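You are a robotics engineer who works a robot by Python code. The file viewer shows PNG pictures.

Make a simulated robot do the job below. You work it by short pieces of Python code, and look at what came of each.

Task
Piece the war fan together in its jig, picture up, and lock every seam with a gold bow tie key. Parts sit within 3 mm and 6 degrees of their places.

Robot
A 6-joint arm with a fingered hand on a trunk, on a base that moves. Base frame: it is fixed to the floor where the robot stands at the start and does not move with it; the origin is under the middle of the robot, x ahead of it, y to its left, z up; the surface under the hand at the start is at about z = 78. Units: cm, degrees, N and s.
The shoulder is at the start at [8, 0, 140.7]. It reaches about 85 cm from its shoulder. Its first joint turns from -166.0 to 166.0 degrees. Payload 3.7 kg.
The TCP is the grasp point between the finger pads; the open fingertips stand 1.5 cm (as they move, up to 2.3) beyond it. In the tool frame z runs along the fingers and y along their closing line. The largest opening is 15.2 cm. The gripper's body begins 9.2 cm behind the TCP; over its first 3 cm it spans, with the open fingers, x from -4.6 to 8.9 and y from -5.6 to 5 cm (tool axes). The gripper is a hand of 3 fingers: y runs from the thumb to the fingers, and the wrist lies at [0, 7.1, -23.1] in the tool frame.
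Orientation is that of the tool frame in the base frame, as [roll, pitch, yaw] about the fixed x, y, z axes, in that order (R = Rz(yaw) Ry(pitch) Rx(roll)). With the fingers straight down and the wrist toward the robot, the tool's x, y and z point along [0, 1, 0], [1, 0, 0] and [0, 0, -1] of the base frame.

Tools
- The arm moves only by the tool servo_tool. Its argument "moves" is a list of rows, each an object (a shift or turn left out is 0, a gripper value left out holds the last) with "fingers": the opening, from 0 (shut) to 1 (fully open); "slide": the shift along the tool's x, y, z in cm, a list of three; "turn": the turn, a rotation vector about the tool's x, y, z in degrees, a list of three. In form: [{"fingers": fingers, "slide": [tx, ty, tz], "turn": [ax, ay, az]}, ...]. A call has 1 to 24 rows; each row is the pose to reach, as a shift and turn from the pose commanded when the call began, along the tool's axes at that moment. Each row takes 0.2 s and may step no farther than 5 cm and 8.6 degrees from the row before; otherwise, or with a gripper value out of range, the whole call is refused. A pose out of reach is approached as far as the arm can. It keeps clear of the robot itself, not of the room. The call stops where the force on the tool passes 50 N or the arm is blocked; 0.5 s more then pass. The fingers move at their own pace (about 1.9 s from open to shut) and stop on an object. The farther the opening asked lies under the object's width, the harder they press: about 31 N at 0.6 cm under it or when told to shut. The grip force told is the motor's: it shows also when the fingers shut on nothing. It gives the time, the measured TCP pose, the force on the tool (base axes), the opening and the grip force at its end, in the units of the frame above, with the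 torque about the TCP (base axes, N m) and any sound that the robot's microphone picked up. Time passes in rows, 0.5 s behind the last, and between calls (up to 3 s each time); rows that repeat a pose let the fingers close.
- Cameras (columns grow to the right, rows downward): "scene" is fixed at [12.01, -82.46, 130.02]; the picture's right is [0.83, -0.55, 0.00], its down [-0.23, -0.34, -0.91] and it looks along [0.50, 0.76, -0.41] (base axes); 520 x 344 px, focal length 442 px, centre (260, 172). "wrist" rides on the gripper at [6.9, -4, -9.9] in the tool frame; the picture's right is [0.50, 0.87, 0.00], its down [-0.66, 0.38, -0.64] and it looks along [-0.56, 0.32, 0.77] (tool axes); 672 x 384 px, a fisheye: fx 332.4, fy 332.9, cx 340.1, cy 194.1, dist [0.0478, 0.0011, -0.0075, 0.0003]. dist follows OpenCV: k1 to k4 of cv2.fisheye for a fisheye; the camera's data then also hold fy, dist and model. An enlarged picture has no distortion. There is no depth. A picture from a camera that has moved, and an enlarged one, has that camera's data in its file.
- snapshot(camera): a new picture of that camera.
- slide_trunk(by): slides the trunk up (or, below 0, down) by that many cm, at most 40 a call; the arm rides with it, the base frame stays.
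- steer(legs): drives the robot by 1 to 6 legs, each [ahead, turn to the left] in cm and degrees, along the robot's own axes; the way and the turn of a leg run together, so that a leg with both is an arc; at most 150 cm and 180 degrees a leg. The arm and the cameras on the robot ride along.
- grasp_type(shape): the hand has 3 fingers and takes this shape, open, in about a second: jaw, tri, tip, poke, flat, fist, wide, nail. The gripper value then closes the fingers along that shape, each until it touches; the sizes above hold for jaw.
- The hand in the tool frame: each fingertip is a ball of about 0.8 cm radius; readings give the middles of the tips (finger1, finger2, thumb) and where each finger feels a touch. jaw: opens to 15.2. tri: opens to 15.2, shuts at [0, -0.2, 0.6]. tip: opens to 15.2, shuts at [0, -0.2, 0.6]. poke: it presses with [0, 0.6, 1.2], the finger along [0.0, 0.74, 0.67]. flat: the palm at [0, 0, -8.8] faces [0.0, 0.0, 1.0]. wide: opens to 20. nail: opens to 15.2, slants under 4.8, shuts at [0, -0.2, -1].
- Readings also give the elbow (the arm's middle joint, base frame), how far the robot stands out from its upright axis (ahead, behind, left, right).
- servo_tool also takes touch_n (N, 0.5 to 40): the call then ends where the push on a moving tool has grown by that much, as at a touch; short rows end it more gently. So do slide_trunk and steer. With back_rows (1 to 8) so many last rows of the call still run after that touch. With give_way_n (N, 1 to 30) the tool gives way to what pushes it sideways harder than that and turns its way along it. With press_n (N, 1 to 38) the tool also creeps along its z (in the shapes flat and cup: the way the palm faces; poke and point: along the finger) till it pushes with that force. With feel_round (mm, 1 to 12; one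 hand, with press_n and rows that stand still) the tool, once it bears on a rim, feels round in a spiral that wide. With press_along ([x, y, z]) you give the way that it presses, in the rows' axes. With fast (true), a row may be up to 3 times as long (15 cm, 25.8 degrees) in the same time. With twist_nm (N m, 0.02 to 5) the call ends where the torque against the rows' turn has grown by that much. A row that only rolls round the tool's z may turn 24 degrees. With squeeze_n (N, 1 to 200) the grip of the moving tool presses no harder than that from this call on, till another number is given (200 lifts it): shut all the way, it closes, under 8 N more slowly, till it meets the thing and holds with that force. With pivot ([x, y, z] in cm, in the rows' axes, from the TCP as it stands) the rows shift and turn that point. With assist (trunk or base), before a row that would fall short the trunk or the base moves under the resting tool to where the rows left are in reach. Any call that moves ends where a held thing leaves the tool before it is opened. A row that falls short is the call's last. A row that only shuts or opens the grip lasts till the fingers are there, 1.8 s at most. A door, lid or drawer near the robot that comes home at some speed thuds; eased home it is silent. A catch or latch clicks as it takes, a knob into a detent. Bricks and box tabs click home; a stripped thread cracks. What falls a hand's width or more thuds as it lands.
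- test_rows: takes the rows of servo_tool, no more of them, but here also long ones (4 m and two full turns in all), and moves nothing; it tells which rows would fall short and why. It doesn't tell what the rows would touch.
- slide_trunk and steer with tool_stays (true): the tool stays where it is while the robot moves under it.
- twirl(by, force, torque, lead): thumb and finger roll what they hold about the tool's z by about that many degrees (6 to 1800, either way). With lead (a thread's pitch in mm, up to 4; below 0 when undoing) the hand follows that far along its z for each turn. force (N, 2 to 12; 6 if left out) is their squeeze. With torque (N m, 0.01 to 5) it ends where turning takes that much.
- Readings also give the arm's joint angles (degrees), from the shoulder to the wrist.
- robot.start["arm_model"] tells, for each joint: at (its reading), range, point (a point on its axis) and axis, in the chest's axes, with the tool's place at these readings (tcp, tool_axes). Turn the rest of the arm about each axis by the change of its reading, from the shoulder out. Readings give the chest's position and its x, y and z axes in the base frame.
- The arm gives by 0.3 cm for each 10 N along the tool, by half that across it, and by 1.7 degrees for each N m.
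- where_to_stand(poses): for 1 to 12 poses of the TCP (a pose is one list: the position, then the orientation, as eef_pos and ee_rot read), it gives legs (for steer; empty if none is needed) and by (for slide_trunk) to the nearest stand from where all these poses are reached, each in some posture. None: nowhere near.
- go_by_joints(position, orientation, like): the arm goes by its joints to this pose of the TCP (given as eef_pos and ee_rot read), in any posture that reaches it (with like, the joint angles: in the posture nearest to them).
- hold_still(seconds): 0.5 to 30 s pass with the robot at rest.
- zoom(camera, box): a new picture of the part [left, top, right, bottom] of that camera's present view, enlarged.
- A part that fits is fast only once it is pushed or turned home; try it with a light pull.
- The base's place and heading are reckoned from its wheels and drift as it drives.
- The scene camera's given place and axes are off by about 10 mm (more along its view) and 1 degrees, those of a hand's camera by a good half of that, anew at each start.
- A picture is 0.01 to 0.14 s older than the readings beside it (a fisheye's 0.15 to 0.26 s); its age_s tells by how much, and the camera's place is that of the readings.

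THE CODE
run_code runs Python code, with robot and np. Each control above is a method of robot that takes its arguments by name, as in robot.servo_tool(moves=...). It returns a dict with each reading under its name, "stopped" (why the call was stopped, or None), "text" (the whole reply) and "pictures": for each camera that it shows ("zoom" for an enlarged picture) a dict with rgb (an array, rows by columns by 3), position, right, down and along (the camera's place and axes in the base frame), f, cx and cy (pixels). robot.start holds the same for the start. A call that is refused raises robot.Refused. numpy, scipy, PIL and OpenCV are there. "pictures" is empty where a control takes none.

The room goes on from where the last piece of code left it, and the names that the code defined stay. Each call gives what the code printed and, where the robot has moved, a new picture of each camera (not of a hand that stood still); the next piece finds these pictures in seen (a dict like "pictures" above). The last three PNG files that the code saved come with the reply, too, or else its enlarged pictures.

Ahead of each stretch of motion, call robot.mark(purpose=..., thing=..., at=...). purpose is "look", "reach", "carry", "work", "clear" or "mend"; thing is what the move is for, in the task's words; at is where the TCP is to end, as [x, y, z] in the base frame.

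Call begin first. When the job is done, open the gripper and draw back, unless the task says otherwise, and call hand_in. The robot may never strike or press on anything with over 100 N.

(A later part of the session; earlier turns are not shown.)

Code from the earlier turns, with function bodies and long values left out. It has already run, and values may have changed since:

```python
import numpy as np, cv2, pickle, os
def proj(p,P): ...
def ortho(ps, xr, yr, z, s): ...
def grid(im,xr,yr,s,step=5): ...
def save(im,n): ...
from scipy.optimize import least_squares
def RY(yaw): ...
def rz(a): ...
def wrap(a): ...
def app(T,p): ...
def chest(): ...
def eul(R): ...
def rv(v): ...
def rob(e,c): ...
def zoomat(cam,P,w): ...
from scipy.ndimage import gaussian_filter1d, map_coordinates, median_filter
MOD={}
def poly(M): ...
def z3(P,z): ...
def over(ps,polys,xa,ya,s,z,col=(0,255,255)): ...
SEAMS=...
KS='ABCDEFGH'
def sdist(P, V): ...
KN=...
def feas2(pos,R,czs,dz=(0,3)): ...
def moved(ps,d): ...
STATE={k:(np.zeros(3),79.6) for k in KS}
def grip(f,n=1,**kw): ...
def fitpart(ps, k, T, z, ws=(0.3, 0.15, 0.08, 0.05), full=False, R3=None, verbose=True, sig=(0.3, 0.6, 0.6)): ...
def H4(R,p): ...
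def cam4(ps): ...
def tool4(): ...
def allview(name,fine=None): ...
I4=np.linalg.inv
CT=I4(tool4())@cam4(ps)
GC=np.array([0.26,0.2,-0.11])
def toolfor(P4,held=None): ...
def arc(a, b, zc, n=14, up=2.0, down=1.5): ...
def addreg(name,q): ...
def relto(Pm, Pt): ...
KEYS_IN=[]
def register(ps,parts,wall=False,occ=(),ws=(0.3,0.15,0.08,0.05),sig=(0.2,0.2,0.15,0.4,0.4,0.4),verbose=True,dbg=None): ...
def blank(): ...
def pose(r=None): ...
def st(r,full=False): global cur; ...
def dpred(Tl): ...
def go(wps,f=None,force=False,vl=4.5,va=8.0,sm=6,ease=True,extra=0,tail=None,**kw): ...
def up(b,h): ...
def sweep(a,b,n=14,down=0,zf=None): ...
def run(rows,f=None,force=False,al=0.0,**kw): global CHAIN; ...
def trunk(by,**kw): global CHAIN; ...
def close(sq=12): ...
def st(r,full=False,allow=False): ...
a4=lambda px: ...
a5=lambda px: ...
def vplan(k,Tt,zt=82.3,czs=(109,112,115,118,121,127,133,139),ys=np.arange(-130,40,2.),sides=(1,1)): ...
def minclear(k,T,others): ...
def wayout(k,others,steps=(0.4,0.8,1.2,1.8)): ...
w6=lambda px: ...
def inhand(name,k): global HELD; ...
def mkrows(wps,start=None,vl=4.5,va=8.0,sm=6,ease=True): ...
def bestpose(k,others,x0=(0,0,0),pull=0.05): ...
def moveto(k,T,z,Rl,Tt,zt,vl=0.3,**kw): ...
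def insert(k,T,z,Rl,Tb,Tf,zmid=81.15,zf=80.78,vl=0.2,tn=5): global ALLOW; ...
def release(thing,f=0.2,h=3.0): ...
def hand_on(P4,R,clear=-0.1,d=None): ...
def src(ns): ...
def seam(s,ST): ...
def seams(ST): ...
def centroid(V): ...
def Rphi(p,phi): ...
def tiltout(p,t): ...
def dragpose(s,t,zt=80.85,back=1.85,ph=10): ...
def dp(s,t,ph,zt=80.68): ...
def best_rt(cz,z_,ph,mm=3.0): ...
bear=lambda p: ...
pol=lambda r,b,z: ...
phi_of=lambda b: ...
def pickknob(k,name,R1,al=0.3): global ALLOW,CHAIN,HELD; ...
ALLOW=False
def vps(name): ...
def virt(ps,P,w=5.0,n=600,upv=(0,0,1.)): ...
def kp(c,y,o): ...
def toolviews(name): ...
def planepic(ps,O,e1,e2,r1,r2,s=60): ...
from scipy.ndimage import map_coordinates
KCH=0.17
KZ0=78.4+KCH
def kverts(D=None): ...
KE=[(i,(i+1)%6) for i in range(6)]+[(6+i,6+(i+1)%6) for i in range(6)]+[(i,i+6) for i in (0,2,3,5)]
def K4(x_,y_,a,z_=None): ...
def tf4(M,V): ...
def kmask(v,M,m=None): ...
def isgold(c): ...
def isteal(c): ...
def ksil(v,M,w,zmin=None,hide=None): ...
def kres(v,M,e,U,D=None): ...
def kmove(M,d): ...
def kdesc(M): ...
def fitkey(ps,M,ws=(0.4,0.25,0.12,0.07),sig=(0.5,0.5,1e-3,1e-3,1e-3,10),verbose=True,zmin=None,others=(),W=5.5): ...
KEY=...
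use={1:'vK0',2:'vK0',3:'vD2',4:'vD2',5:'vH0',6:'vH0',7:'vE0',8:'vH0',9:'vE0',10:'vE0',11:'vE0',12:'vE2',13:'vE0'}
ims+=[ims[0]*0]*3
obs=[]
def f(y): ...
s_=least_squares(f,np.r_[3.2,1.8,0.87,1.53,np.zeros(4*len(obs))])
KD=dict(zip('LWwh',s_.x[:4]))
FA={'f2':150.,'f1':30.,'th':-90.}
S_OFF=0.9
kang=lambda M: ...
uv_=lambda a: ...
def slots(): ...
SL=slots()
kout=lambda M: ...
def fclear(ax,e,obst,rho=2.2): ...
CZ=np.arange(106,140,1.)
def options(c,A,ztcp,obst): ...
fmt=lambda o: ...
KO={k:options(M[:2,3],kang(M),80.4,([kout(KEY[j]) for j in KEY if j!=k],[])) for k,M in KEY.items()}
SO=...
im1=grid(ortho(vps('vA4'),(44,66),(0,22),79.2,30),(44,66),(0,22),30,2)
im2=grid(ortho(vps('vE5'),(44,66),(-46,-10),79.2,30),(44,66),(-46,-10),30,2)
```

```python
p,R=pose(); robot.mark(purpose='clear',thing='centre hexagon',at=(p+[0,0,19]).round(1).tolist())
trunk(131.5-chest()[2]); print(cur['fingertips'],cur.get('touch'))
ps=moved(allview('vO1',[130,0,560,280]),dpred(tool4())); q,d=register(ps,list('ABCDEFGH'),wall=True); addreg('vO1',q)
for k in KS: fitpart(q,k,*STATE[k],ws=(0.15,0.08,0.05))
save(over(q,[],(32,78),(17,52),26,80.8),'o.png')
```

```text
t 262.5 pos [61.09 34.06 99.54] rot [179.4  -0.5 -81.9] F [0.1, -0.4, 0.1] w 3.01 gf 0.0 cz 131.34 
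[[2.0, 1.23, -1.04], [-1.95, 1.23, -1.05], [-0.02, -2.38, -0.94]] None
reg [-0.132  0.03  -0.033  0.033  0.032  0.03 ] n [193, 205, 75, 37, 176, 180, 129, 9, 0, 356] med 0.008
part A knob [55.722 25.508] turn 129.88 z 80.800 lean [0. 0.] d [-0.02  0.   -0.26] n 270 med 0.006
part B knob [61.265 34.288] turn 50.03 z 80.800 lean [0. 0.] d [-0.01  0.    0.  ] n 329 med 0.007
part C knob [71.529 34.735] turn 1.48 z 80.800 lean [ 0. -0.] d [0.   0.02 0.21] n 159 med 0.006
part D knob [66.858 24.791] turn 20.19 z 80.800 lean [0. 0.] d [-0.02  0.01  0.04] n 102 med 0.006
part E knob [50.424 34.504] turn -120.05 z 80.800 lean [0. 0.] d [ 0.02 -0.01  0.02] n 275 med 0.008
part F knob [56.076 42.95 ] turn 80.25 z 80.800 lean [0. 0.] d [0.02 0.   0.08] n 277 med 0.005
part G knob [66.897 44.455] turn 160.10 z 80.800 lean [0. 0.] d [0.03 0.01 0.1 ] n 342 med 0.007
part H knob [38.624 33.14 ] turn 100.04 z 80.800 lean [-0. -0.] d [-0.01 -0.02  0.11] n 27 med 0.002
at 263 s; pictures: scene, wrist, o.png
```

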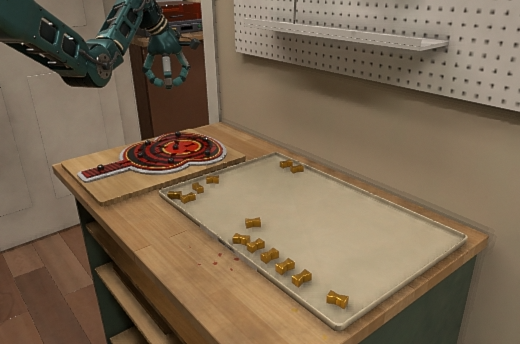

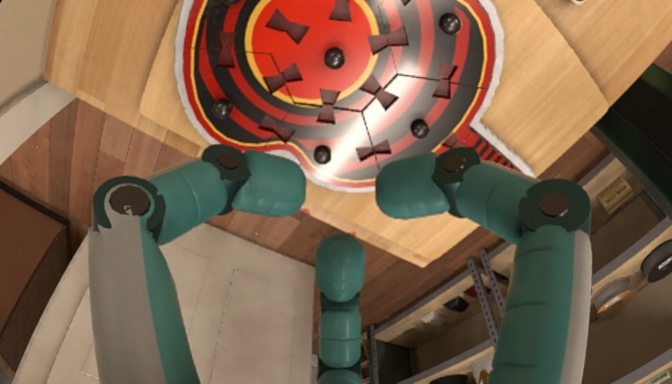

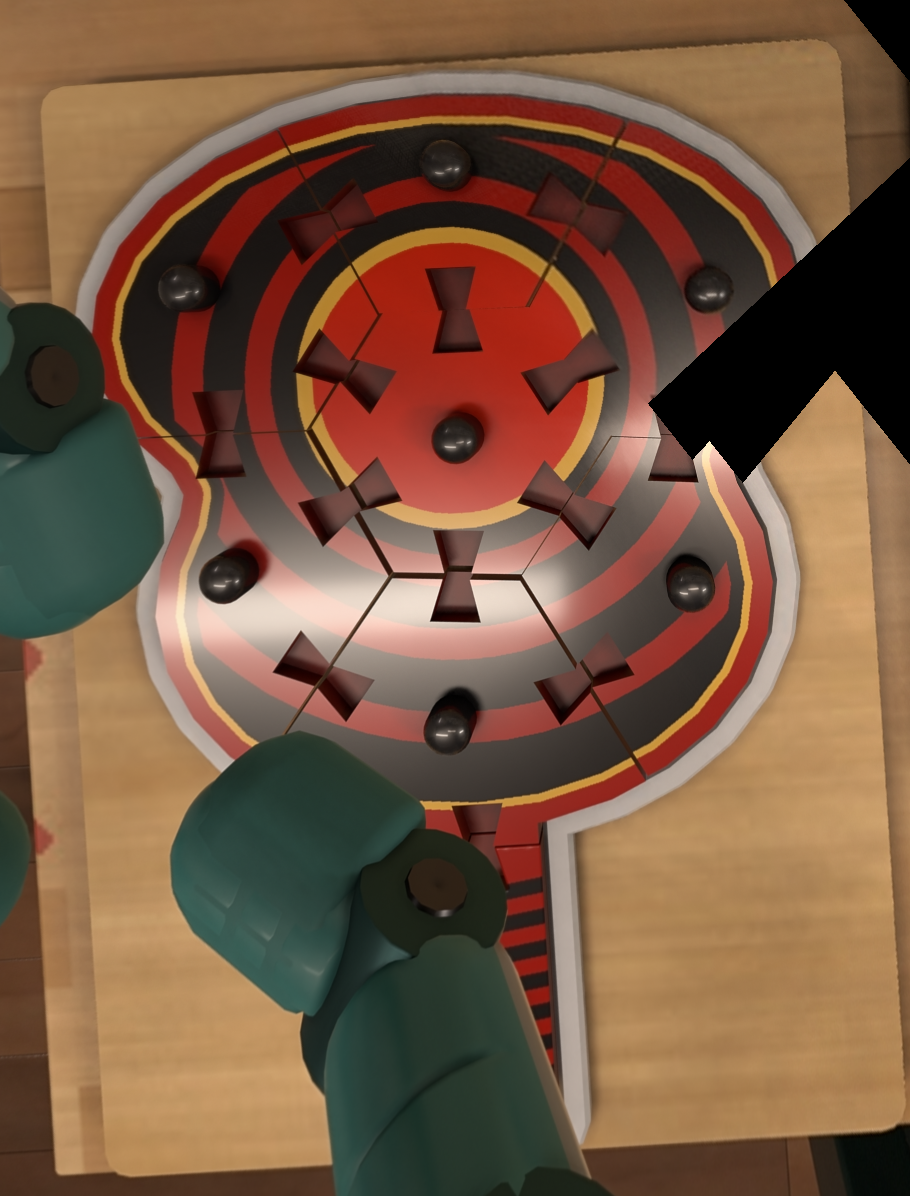

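```python
for k in 'ABEFG': STATE[k]=(fitpart(q,k,*STATE[k],ws=(0.08,0.05),verbose=False)[0],80.8)
SL=slots(); KGZ=1.84
def mapto(pm,R,d=None):
    pm=pm-R@GC; Cm=H4(R,pm)@CT; d=dpred(H4(R,pm)) if d is None else d
    return pm-d[:3]-np.cross(np.radians(d[3:]),pm-Cm[:3,3])
def orient(M,fn,yaw0):
    # turn the key frame so that its +x end is the one the end finger takes
    return M if abs(wrap(kang(M)+FA[fn]-yaw0))<90 else M@H4(rz(180),np.zeros(3))
def keyhand(M,fn,h=0.0,d=None,Rt=np.eye(3)):
    R=Rt@RY(kang(M)+FA[fn]); return mapto(tf4(M,np.array([S_OFF,0,KGZ]))+[0,0,h],R,d),R
KEY[4]=orient(KEY[4],'f2',-124); hv=keyhand(KEY[4],'f2',2.3); print(hv[0],eul(hv[1]))
robot.mark(purpose='reach',thing='gold bow tie key',at=keyhand(KEY[4],'f2')[0].round(1).tolist())
st(robot.grasp_type(shape='tip')); CHAIN=None; print(cur['fingertips'])
a=pose(); w=sweep(a,hv,down=1.5,zf=lambda s:s**1.6)
rows=mkrows(w,vl=3.6,va=6); rows+=[rows[-1]]*2
run(rows,0.18); print(cur['fingertips'],cur.get('touch'))
ps=moved(allview('k4a',[200,0,480,280]),dpred(tool4()))
M,I=fitkey(ps,KEY[4],sig=(0.5,0.5,0.25,1e-3,1e-3,10),others=[KEY[j] for j in KEY if j!=4]); save(I['im'],'o.png')
```

```text
[56.00431891 10.87147176 82.77083219] [180.0, 0.0, -124.297]
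t 263.4 pos [61.11 34.07 99.67] rot [179.5  -0.5 -81.9] F [0.2, 0.3, 0.2] w 14.51 gf 0.2 cz 131.35 
[[7.23, 4.15, 0.67], [-7.22, 4.18, 0.61], [-0.03, -8.1, 0.75]]
rows 14 margin 18.4 Dmax 51.9 elbow z 99 jump 4 q_end [ -23.   16.    0.   96.  -33.  -88. -129.]
t 266.5 pos [55.83 10.9  82.64] rot [ 1.798e+02  1.000e-01 -1.241e+02] F [0.28, -0.08, 0.28] w 2.64 gf 0.1 cz 131.35 
  err [-0.17  0.03 -0.13] [0.2 0.1 0.2] | chain [-22.8, 15.5, 0.0, 96.0, -32.4, -87.5, -128.6]
[[1.98, 1.11, 0.69], [-1.98, 1.12, 0.7], [0.03, -2.24, 0.57]] None
key [55.72  9.94 78.47] ang 85.4 lean [0. 0.] d [-0.05 -0.03 -0.1  -0.    0.   -0.29] n 74 med 0.010
at 267 s; pictures: scene, wrist, o.png
```

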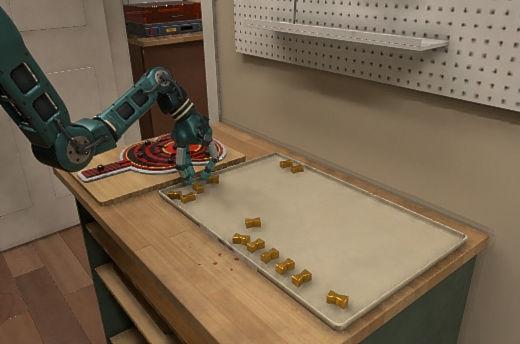

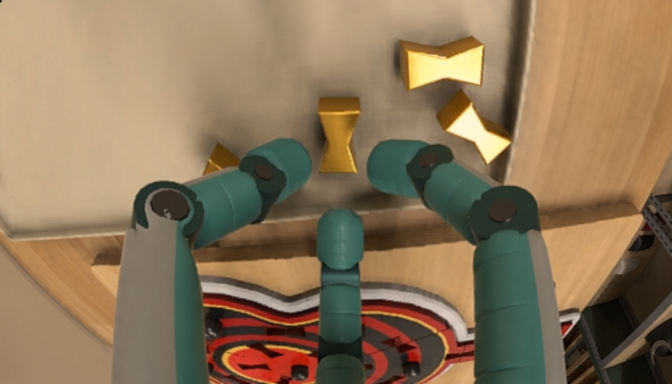

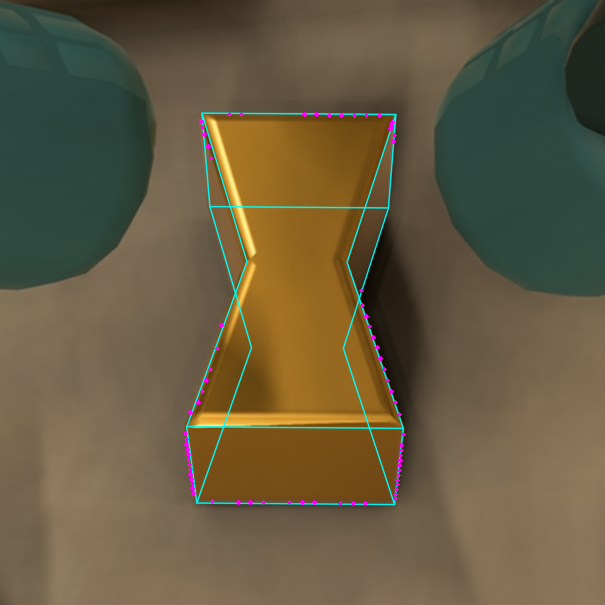

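```python
def toolmap(ps): return cam4(ps)@I4(CT)@H4(np.eye(3),GC)      # grasp-centre frame in the map
def reltool(ps,Pt,Rt):
    G=toolmap(ps); p,R=pose(); dR=Rt@G[:3,:3].T; return p+(Pt-G[:3,3])+(R-dR@R)@GC,dR@R
b=reltool(ps,tf4(M,np.array([S_OFF,0,KGZ])),RY(kang(M)+FA['f2'])); print(b[0])
go([up(b,1.0),b],vl=0.7,sm=0,extra=1,al=0.3); print(cur['fingertips'],cur.get('touch'))
ps=moved(allview('k4b',[200,0,480,280]),dpred(tool4()))
M,I=fitkey(ps,M,sig=(0.5,0.5,0.25,1e-3,1e-3,10),others=[KEY[j] for j in KEY if j!=4])
print('hand in key frame',tf4(I4(M),toolmap(ps)[:3,3]).round(2))
im1=planepic(toolviews('k4b'),(0.7,0,0),(0,1,0),(0,0,1),(-7,1),(-7,3.08)); save(np.hstack([I['im'],im1[:605]]),'o.png')
zk=zoomat('scene',M[:3,3]+[0,0,2],50); save(cv2.resize(zk['rgb'],None,fx=2,fy=2,interpolation=cv2.INTER_CUBIC),'e.png')
```

```text
[55.96113502 10.84183584 80.3737565 ]
rows 6 margin 28.1 Dmax 47.4 elbow z 99 jump 1 q_end [ -23.   15.    0.   92.  -33.  -84. -126.]
t 267.8 pos [56.08 10.95 80.45] rot [-179.7   -0.4 -124.6] F [0.3, -0.1, 0.2] w 2.65 gf 0.1 cz 131.35 
  err [0.12 0.1  0.08] [-0.4 -0.1 -0. ] | chain [0.12 0.1  0.08] [-0.4 -0.1 -0. ] [-23.2, 15.3, 0.0, 91.3, -33.6, -83.8, -125.5]
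[[1.98, 1.11, 0.69], [-1.98, 1.12, 0.7], [0.03, -2.24, 0.57]] None
key [55.74 10.01 78.36] ang 85.4 lean [0. 0.] d [ 0.02  0.07 -0.11 -0.    0.   -0.02] n 81 med 0.004
hand in key frame [ 0.94 -0.1   2.01]
at 268 s; pictures: scene, wrist, o.png, e.png
```

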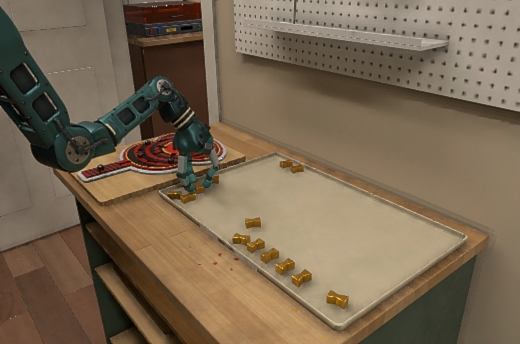

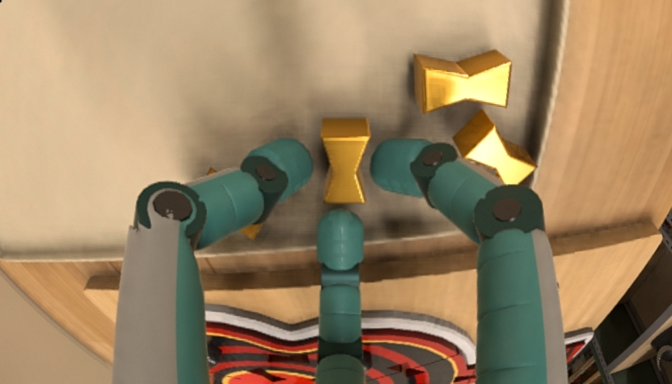

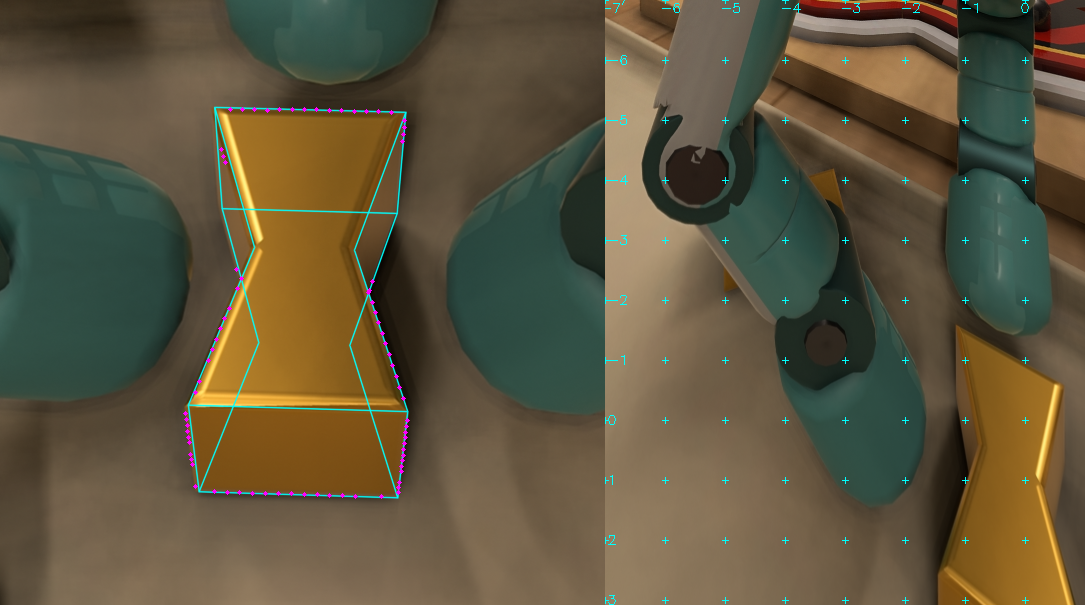

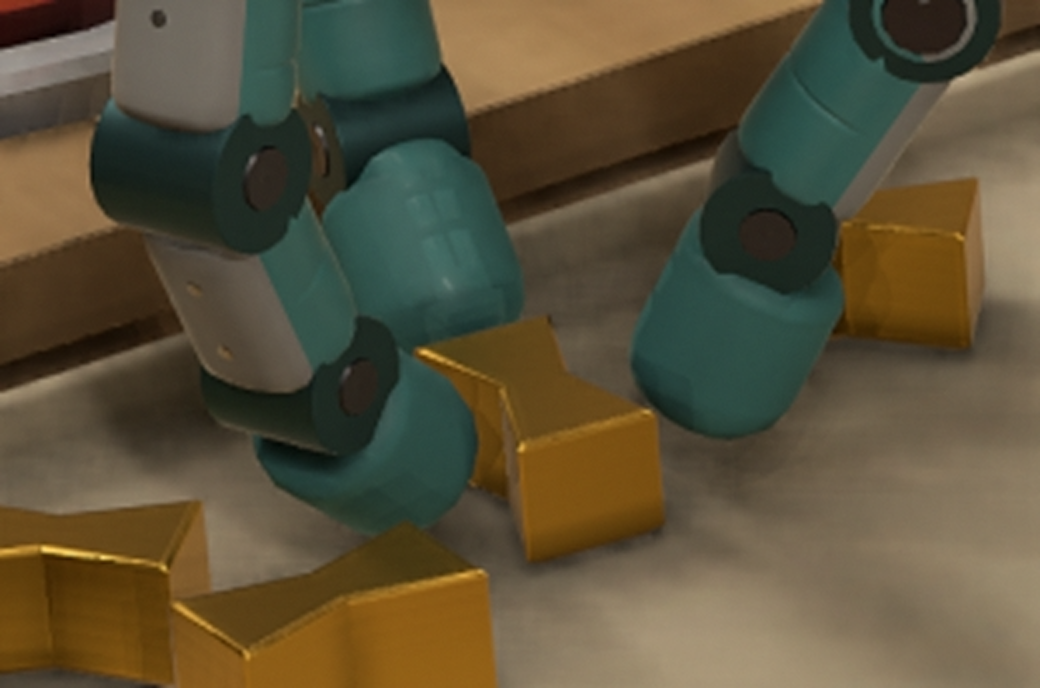

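```python
ims=[]
for nm in ('k4a','k4b'):
    pv=vps(nm)
    for k in (4,5,6):
        M_,I_=fitkey(pv,KEY[k],sig=(0.5,0.5,0.5,1e-3,1e-3,10),others=[KEY[j] for j in KEY if j!=k]); ims.append(I_['im'][::1,::1])
save(np.vstack([np.hstack(ims[:3]),np.hstack(ims[3:])]),'o.png')
```

```text
key [55.73  9.99 78.39] ang 85.5 lean [-0. -0.] d [-0.04  0.02 -0.18  0.    0.   -0.22] n 67 med 0.002
key [51.24  6.61 78.47] ang 3.5 lean [-0.  0.] d [-0.31  0.26 -0.1  -0.   -0.   -0.28] n 55 med 0.003
key [49.28  9.81 78.55] ang -39.4 lean [0. 0.] d [-0.12 -0.09 -0.02 -0.    0.    0.1 ] n 113 med 0.005
key [55.74 10.03 78.34] ang 85.5 lean [ 0. -0.] d [-0.03  0.06 -0.23  0.    0.   -0.25] n 70 med 0.003
key [51.27  6.66 78.39] ang 3.3 lean [ 0. -0.] d [-0.28  0.31 -0.18  0.    0.   -0.5 ] n 95 med 0.003
key [49.27  9.89 78.4 ] ang -39.2 lean [ 0. -0.] d [-0.13 -0.01 -0.17  0.    0.    0.26] n 87 med 0.008
at 268 s; pictures: o.png
```

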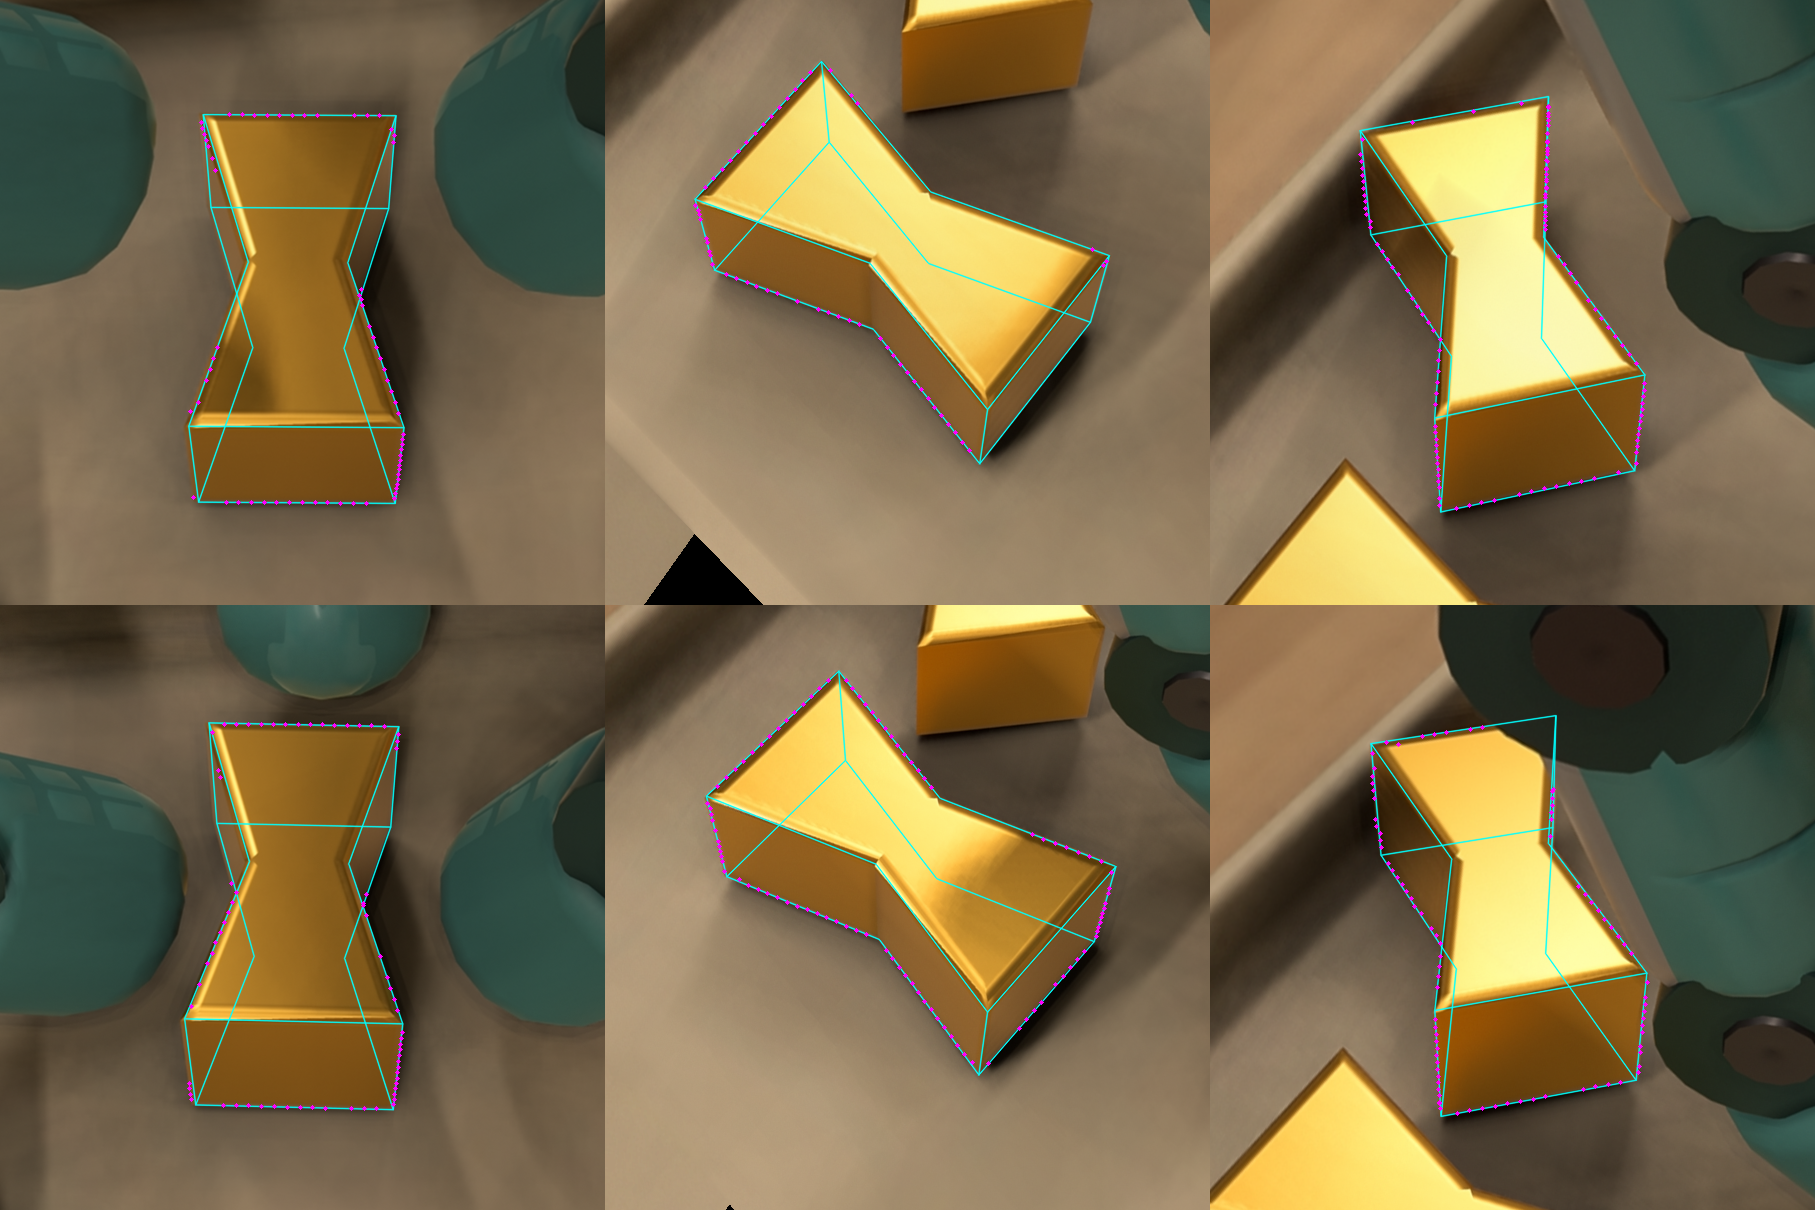

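```python
KEY[5]=K4(51.27,6.64,3.4); KEY[6]=K4(49.28,9.85,-39.3)
r=close(10)
ps=moved(allview('k4c',[200,0,480,280]),dpred(tool4()))
M[2,3]=78.38
M,I=fitkey(ps,M,sig=(0.5,0.5,0.08,1,1,10),others=[KEY[j] for j in KEY if j!=4])
HK=I4(cam4(ps))@M
print('hand in key frame',tf4(I4(M),toolmap(ps)[:3,3]).round(2)); save(I['im'],'o.png')
```

```text
t 269.4 pos [56.09 10.94 80.46] rot [-179.7   -0.4 -124.6] F [-0.08, -0.17, -0.13] w 0.85 gf 10.0 cz 131.35 
[[1.29, 0.72, 0.67], [-0.98, 0.63, 0.62], [-0.03, -1.18, 0.58]] [[0.96, 0.43, 0.59], [-0.51, 0.24, 0.64], [0.1, -0.58, 0.64]]
key [55.76 10.04 78.39] ang 85.7 lean [-0.3  0.1] d [ 0.01  0.03  0.01 -0.15 -0.32  0.31] n 55 med 0.005
hand in key frame [ 0.9  -0.11  1.99]
at 269 s; pictures: scene, wrist, o.png
```

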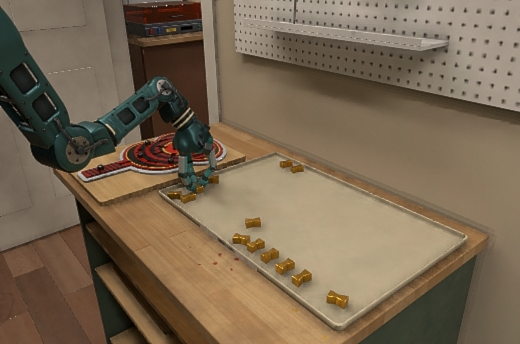

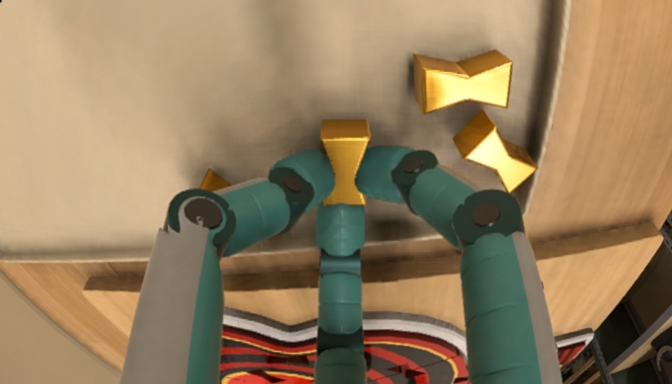

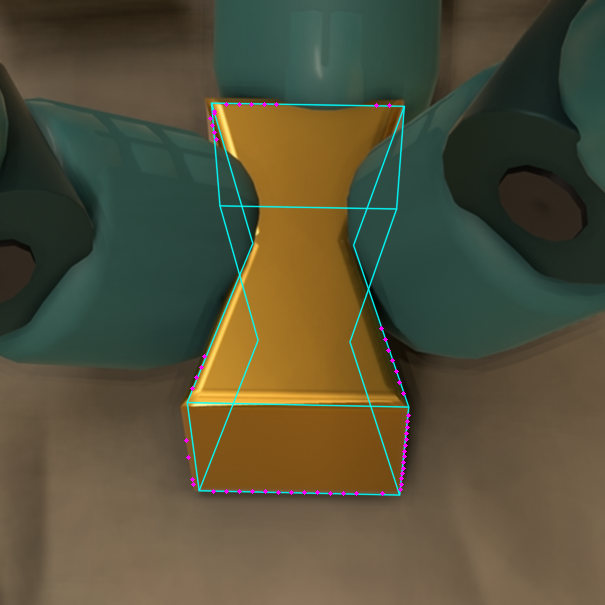

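```python
KD['W']=1.81
def slot4(s,fn,yaw0,z0): c,A=SL[s][:2]; return orient(K4(c[0],c[1],A,z0),fn,yaw0)
def koff(M,S):
    D=I4(S)@M; return 'along %.2f across %.2f bottom over top %.2f turn %.1f lean %s'%(D[0,3],D[1,3],M[2,3]-KCH-80.8,kang(D),np.degrees(D[:2,2]).round(1))
def keylook(name,s,S,sig=(0.15,0.15,0.08,2,2,3),zmin=80.85,ws=(0.3,0.15,0.08,0.05),refit=True):
    global HK,SL
    ps=moved(allview(name,[200,0,480,280]),dpred(tool4())); M=cam4(ps)@HK
    q,d=register(ps,list('ABCDEFGH'),wall=True,occ=[(kout(M),M[2,3]+1.6)],ws=ws,verbose=False); addreg(name,q)
    M,I=fitkey(q,cam4(q)@HK,ws=(0.25,0.12,0.07),sig=sig,zmin=zmin); HK=I4(cam4(q))@M
    print('reg',d.round(2),koff(M,S),'| hand in key',tf4(I4(M),toolmap(q)[:3,3]).round(2))
    im=I['im']
    for k in s: 
        uv=proj(I['v'],z3(app(STATE[k][0],poly(MOD[k])),80.8)); cv2.polylines(im,[((uv-0.5)*16).round().astype(np.int32)],True,(0,255,0),1,cv2.LINE_AA,4)
    return q,M,im
def carrykey(S,zc=83.4,vl=4.5):
    b=toolfor(S,HK); a=pose()
    rows=mkrows([up(a,2.0)],vl=1.0,ease=False); rows+=mkrows(arc(rows[-1],b,zc+2.0,up=0.8,down=1.2),start=rows[-1],vl=vl,va=8); rows+=[rows[-1]]
    run(rows); print(cur['fingertips'],cur.get('touch'))
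S=slot4('AE','f2',-88,81.4); robot.mark(purpose='carry',thing='gold bow tie key',at=(toolfor(S,HK)[0]-[0,0,1.1]).round(1).tolist())
KEY.pop(4); carrykey(S)
q,M,im=keylook('k4d','AE',S); save(im,'o.png')
```

```text
rows 10 margin 25.1 Dmax 49.1 elbow z 99 jump 4 q_end [ -46.   23.    0.   86.  -27.  -80. -138.]
t 271.9 pos [51.47 30.21 83.44] rot [179.9  -0.4 -88.7] F [-0.5, 0.5, -0.6] w 0.89 gf 9.4 cz 131.35 
  err [-0.06 -0.07 -0.01] [ 0.1  0.  -0.3] | chain [ 0.07  0.05 -0.07] [-0.3 -0.  -0.3] [-45.6, 22.7, 0.0, 86.5, -27.3, -79.8, -138.1]
[[1.29, 0.72, 0.67], [-0.98, 0.63, 0.62], [-0.03, -1.18, 0.58]] [[0.96, 0.41, 0.66], [-0.46, 0.35, 0.76], [0.08, -0.63, 0.57]]
key [51.82 29.44 81.4 ] ang 121.6 lean [0.5 0.1] d [ 0.01  0.01 -0.01 -0.1   0.5  -0.04] n 23 med 0.005
reg [-0.04 -0.03  0.03 -0.08  0.01 -0.02] along -0.04 across 0.16 bottom over top 0.43 turn -0.4 lean [-0.2 -0.5] | hand in key [ 0.9 -0.1  2. ]
at 272 s; pictures: scene, wrist, o.png
```

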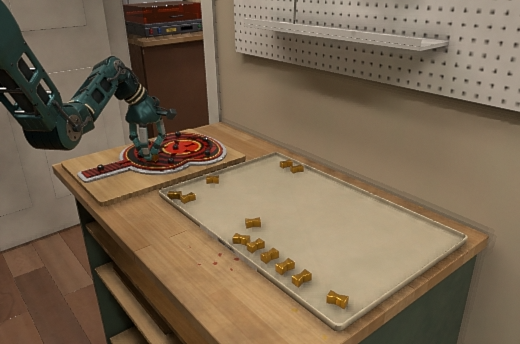

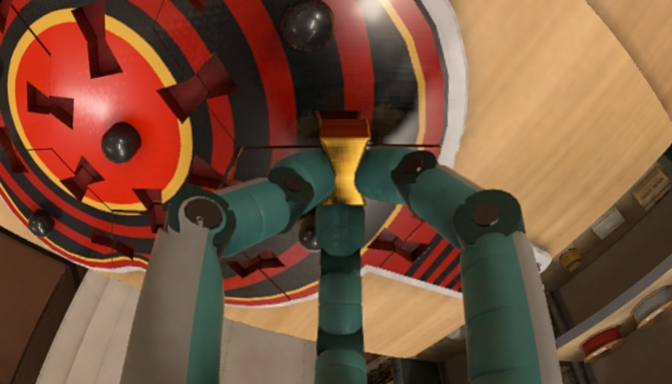

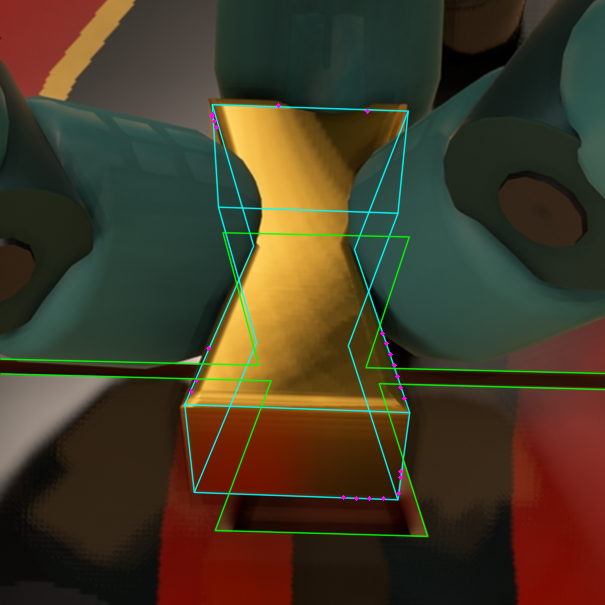

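```python
def keyin(M,S,depth=0.6,tn=5,vl=0.2,al=0.0):
    global ALLOW
    at=lambda z0:relto(M,H4(S[:3,:3],np.r_[S[:2,3],z0])); top=80.8+KCH
    ALLOW=True; r=go([at(min(M[2,3]-0.05,top+0.2)),at(top-depth)],vl=vl,sm=0,ease=False,extra=1,touch_n=tn,al=al); ALLOW=False
    print(r['fingertips'],r.get('touch'),r.get('sound')); return r
robot.mark(purpose='work',thing='gold bow tie key',at=(pose()[0]-[0,0,1.0]).round(1).tolist())
keyin(M,S)
q,M,im=keylook('k4e','AE',S); save(im,'o.png')
```

```text
rows 7 margin 34.0 Dmax 49.5 elbow z 101 jump 1 q_end [ -46.   22.    0.   85.  -28.  -77. -137.]
t 273.8 pos [51.62 30.3  82.47] rot [-179.5   -0.3  -88.1] F [-0.7, -0.1, 0.8] w 0.82 gf 10.3 cz 131.35 
  err [ 0.06 -0.02  0.07] [-0.  -0.1  0.2] | chain [ 0.13  0.02 -0.  ] [-0.4 -0.2 -0.2] [-45.7, 22.2, 0.0, 85.0, -27.7, -77.3, -137.4]
[[1.29, 0.72, 0.67], [-0.98, 0.63, 0.62], [-0.03, -1.18, 0.58]] [[0.91, 0.35, 0.62], [-0.52, 0.36, 0.55], [0.09, -0.58, 0.56]] None
key [51.98 29.56 80.43] ang 122.0 lean [-0.3  0.6] d [-0.    0.    0.01 -0.58 -0.14 -0.11] n 27 med 0.005
reg [-0.05  0.01  0.   -0.01 -0.02 -0.  ] along -0.02 across -0.04 bottom over top -0.54 turn 0.1 lean [ 0.6 -0.1] | hand in key [ 0.89 -0.09  2.  ]
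at 274 s; pictures: scene, wrist, o.png
```

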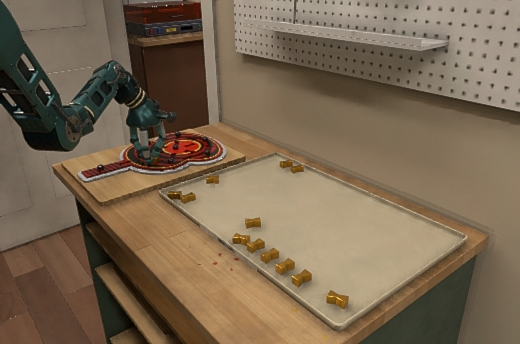

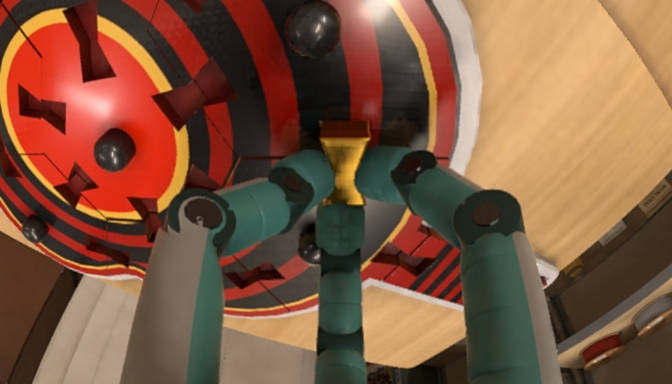

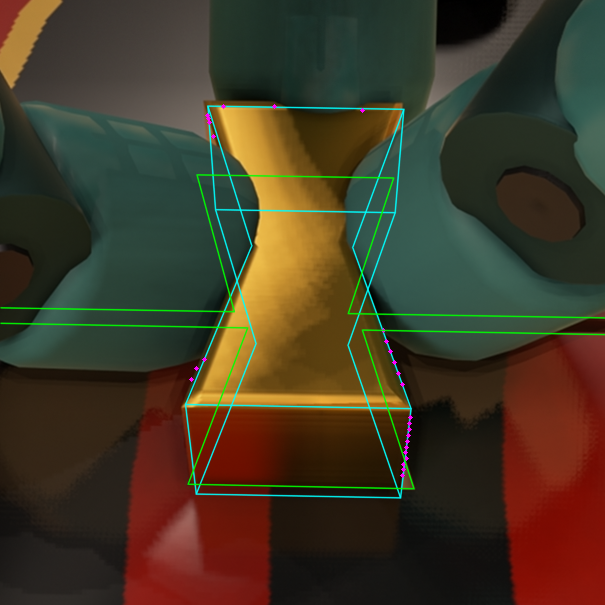

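```python
def keyfree(f=0.14):
    global ALLOW
    p,R=pose(); robot.mark(purpose='clear',thing='gold bow tie key',at=(p+[0,0,3]).round(1).tolist())
    ALLOW=True; r=grip(f); print(r['fingertips'],r.get('touch'),[l for l in r['text'].split('\n') if 'sound' in l])
    if r['grip_force']>1: r=grip(f); print(r['fingertips'],r.get('touch'))
    ALLOW=False; assert r['grip_force']<1
def seated(name,s,S,z0=80.1):
    ps=moved(allview(name,[200,0,480,280]),dpred(tool4())); M=H4(S[:3,:3],np.r_[S[:2,3],z0])
    q,d=register(ps,list('ABCDEFGH'),wall=True,occ=[(kout(M),81.8)],verbose=False); addreg(name,q)
    M,I=fitkey(q,M,ws=(0.3,0.15,0.07),sig=(0.05,0.05,0.4,2,2,2),zmin=80.85); print(koff(M,S)); im=I['im']
    for k in s: 
        uv=proj(I['v'],z3(app(STATE[k][0],poly(MOD[k])),80.8)); cv2.polylines(im,[((uv-0.5)*16).round().astype(np.int32)],True,(0,255,0),1,cv2.LINE_AA,4)
    return q,M,np.hstack([I['v']['rgb'],im])
keyfree()
q,M,im=seated('k4f','AE',S); save(im,'o.png')
zk=zoomat('scene',M[:3,3]+[0,0,1.5],50); save(cv2.resize(zk['rgb'],None,fx=2,fy=2,interpolation=cv2.INTER_CUBIC),'e.png')
```

```text
t 274.9 pos [51.62 30.29 82.47] rot [-179.5   -0.3  -88.1] F [-0.19, 0.44, 0.16] w 2.05 gf 0.1 cz 131.35 
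[[1.71, 0.97, 0.6], [-1.57, 0.87, 0.74], [0.02, -1.95, 0.65]] None []
key [51.95 29.54 80.1 ] ang 123.1 lean [-0.3  0.3] d [ 0.01 -0.   -0.   -0.3  -0.25  1.16] n 50 med 0.003
along -0.02 across -0.00 bottom over top -0.87 turn 1.2 lean [0.4 0.1]
at 275 s; pictures: scene, wrist, o.png, e.png
```

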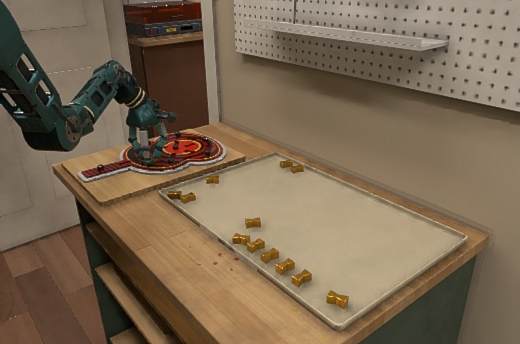

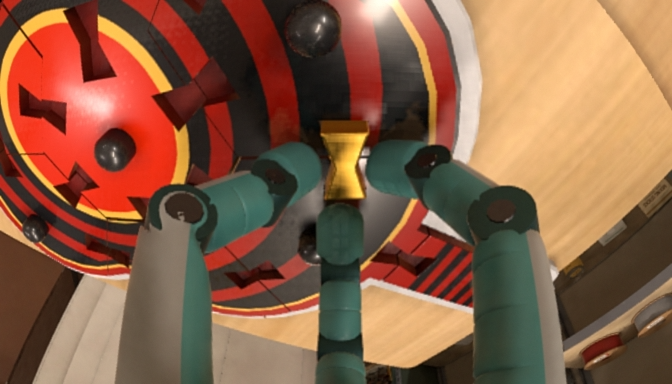

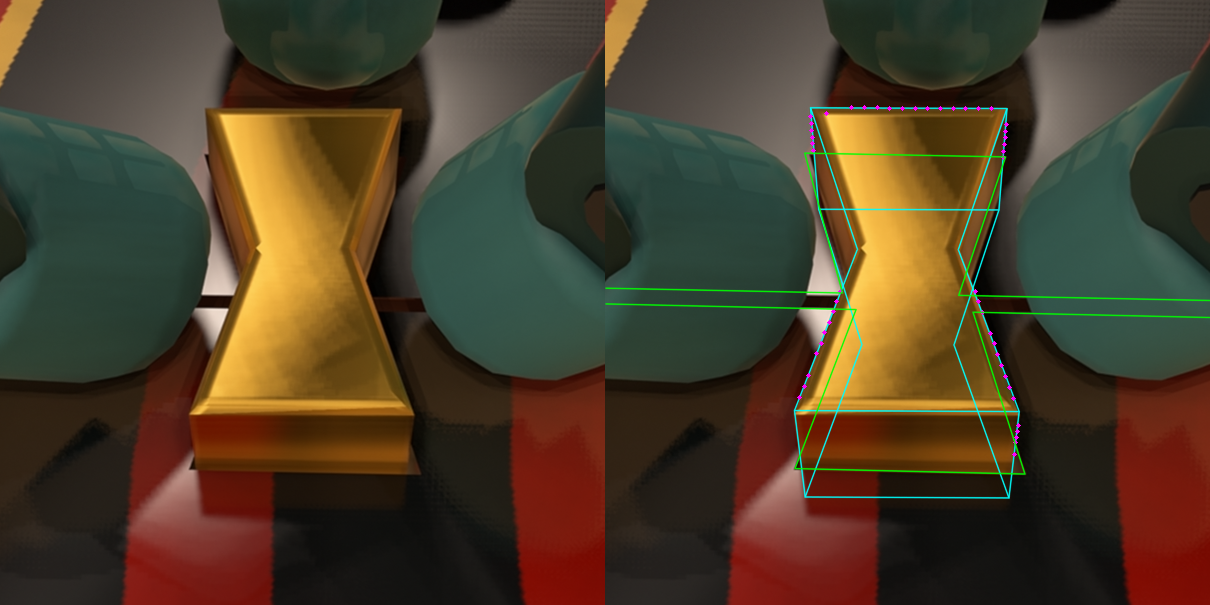

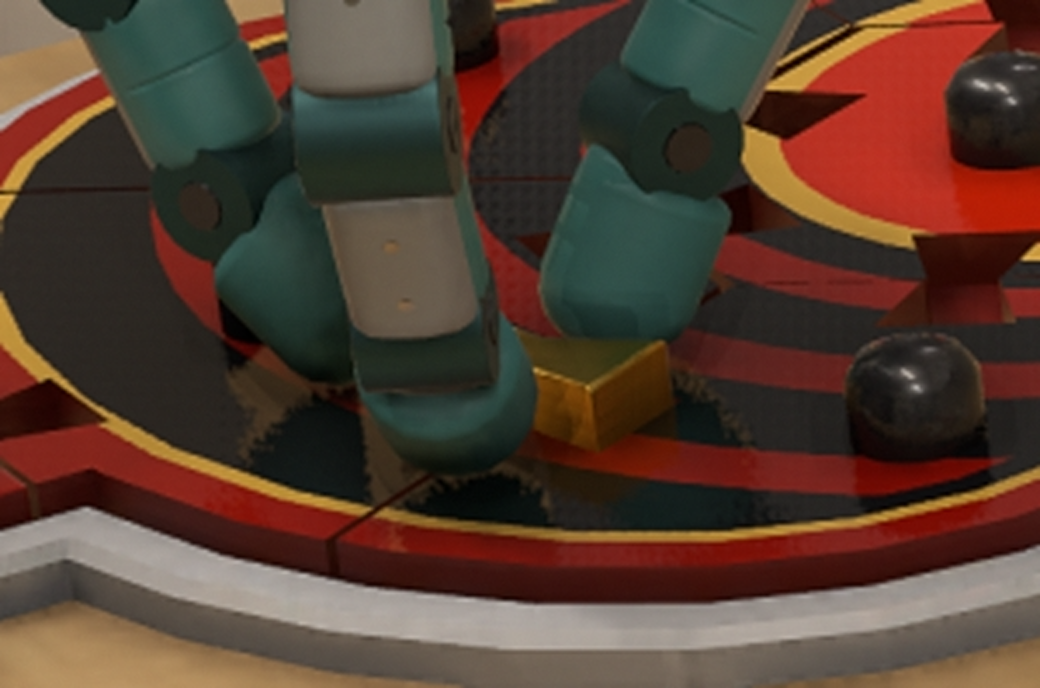

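```python
KIN={}; 
def keydone(s,M): KIN[s]=M; KEYS_IN.append((kout(M),81.7))
keydone('AE',M); KGZ=1.88
def reachkey(k,fn,yaw0,f=0.18,f0=0.14,zc=85.2,Rt=np.eye(3),lift=2.2,vl=4.6):
    KEY[k]=orient(KEY[k],fn,yaw0); hv=keyhand(KEY[k],fn,2.2,Rt=Rt); a=pose()
    rows=mkrows([up(a,lift)],vl=1.1,ease=False) if lift else [a]; n0=len(rows)
    rows+=mkrows(arc(rows[-1],hv,zc,up=0.3 if lift else 0,down=1.0),start=rows[-1],vl=vl,va=8.2); rows+=[rows[-1]]
    if not lift: rows=rows[1:]
    robot.mark(purpose='reach',thing='gold bow tie key',at=(hv[0]-[0,0,2.2]).round(1).tolist())
    run(rows,[f0]*(n0+1)+[f]*(len(rows)-n0-1)); print(cur['fingertips'],cur.get('touch'))
    ps=moved(allview('k%da'%k,[200,0,480,280]),dpred(tool4()))
    M,I=fitkey(ps,KEY[k],sig=(0.5,0.5,0.12,1e-3,1e-3,10),others=[KEY[j] for j in KEY if j!=k]); return ps,M,I
def takekey(k,fn,ps,M,Rt=np.eye(3),sq=10,kgz=None):
    global HK,ALLOW
    b=reltool(ps,tf4(M,np.array([S_OFF,0,kgz or KGZ])),Rt@RY(kang(M)+FA[fn]))
    r=go([up(b,1.0),b],vl=0.7,sm=0,extra=1,al=0.3); assert not r.get('touch') and r['wrist_force'][2]<3,r.get('touch')
    oth=[KEY[j] for j in KEY if j!=k]
    ps=moved(allview('k%db'%k,[200,0,480,280]),dpred(tool4())); M,I0=fitkey(ps,M,sig=(0.3,0.3,0.12,1e-3,1e-3,5),others=oth)
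    h=tf4(I4(M),toolmap(ps)[:3,3]); print('hand in key',h.round(2)); assert 1.6<h[2]<2.12 and abs(h[1])<0.45 and abs(h[0]-S_OFF)<0.45
    r=close(sq)
    ps=moved(allview('k%dc'%k,[200,0,480,280]),dpred(tool4())); M,I=fitkey(ps,M,ws=(0.3,0.15,0.07),sig=(0.3,0.3,0.04,1,1,5),others=oth)
    HK=I4(cam4(ps))@M; print('hand in key',tf4(I4(M),toolmap(ps)[:3,3]).round(2)); KEY.pop(k)
    return M,np.hstack([I0['im'],I['im']])
ps,M,I=reachkey(8,'f1',154); save(I['im'],'o.png')
```

```text
rows 22 margin 1.1 Dmax 49.1 elbow z 101 jump 4 q_end [  13.   20.    0.   89.  -43. -113.  -93.]
t 279.6 pos [ 52.   -15.5   82.84] rot [179.8  -0.2 154.5] F [-0.2, 0.3, 0.7] w 2.51 gf 0.1 cz 131.35 
  err [0.18 0.04 0.07] [0.2 0.1 0. ] | chain [0.17 0.05 0.36] [-0.1 -0.1 -0.2] [12.9, 20.7, 0.0, 88.4, -42.6, -112.7, -93.3]
[[1.92, 1.11, 0.64], [-1.87, 1.18, 0.72], [0.12, -2.23, 0.72]] None
key [ 51.83 -16.31  78.48] ang 124.8 lean [-0. -0.] d [-0.12 -0.01 -0.09  0.   -0.    0.35] n 70 med 0.005
at 280 s; pictures: scene, wrist, o.png
```

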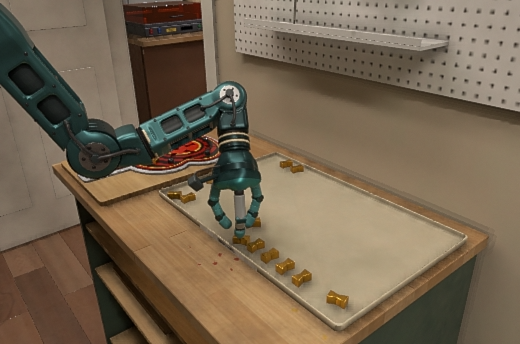

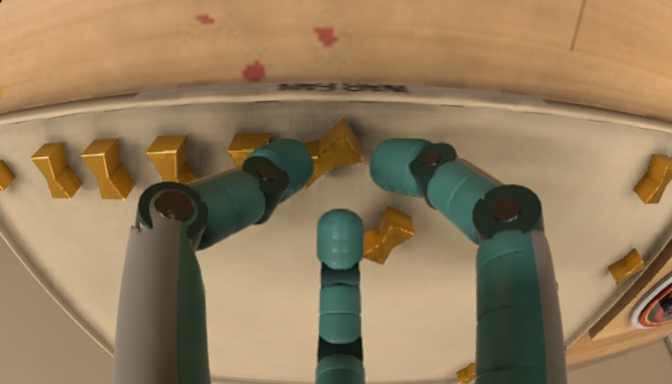

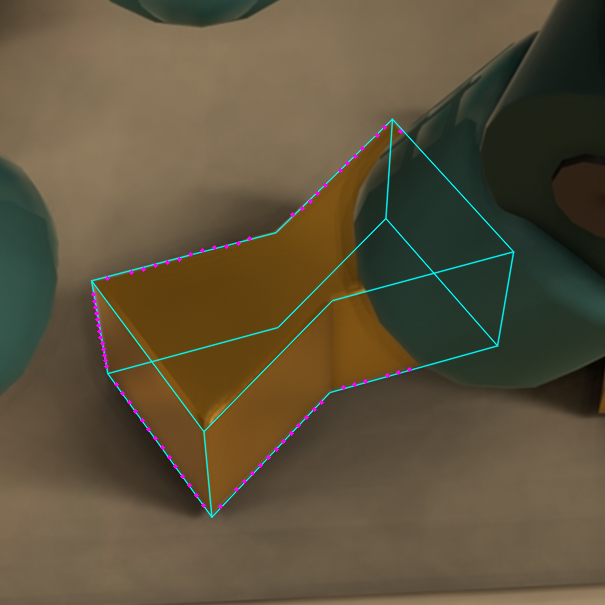

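```python
for k in (7,9,10,11,12):
    try: print(k,end=' '); M_,I_=fitkey(ps,KEY[k],sig=(0.5,0.5,0.12,1e-3,1e-3,10),others=[KEY[j] for j in KEY if j!=k])
    except Exception as e: print(e)
M,im=takekey(8,'f1',ps,M); save(im,'o.png')
```

```text
7 key [ 57.48 -12.33  78.41] ang -25.9 lean [ 0. -0.] d [ 0.06  0.   -0.16  0.    0.   -0.13] n 83 med 0.004
9 key [ 52.92 -19.8   78.5 ] ang 4.3 lean [-0.  0.] d [-0.03  0.1  -0.07 -0.   -0.    0.28] n 41 med 0.004
10 key [ 53.22 -24.25  78.48] ang 3.4 lean [-0.  0.] d [ 0.02  0.05 -0.09 -0.   -0.    0.14] n 56 med 0.004
11 key [ 53.55 -28.74  78.41] ang 3.7 lean [0. 0.] d [ 0.05 -0.04 -0.16 -0.    0.    0.21] n 72 med 0.004
12 key [ 53.8  -33.15  78.44] ang 4.0 lean [ 0. -0.] d [ 0.05 -0.   -0.13  0.    0.    0.71] n 81 med 0.002
rows 6 margin 2.9 Dmax 49.4 elbow z 100 jump 1 q_end [  13.   19.    0.   85.  -42. -109.  -90.]
t 281.0 pos [ 51.62 -15.54  80.42] rot [179.9   0.2 154.6] F [-0.6, 0.8, 0.1] w 2.51 gf 0.1 cz 131.35 
  err [-0.08  0.01 -0.05] [ 0.  -0.2 -0.3] | chain [0.04 0.04 0.2 ] [-0.1 -0.2 -0.4] [13.0, 19.1, 0.0, 85.6, -41.5, -109.0, -90.0]
key [ 51.84 -16.26  78.46] ang 124.6 lean [-0. -0.] d [ 0.02  0.06 -0.03  0.    0.   -0.23] n 72 med 0.004
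hand in key [0.91 0.1  1.84]
t 282.3 pos [ 51.67 -15.56  80.42] rot [179.9   0.3 154.6] F [-0.2, -0.11, 0.39] w 0.98 gf 7.0 cz 131.35 
[[1.2, 0.73, 0.64], [-1.17, 0.63, 0.78], [-0.04, -1.38, 0.6]] [[0.78, 0.42, 0.67], [-0.72, 0.26, 0.63], [-0.11, -0.65, 0.61]]
key [ 51.86 -16.27  78.46] ang 123.9 lean [0.1 0. ] d [ 0.02 -0.01  0.   -0.01  0.08 -0.7 ] n 25 med 0.004
hand in key [0.9  0.09 1.83]
at 282 s; pictures: scene, wrist, o.png
```

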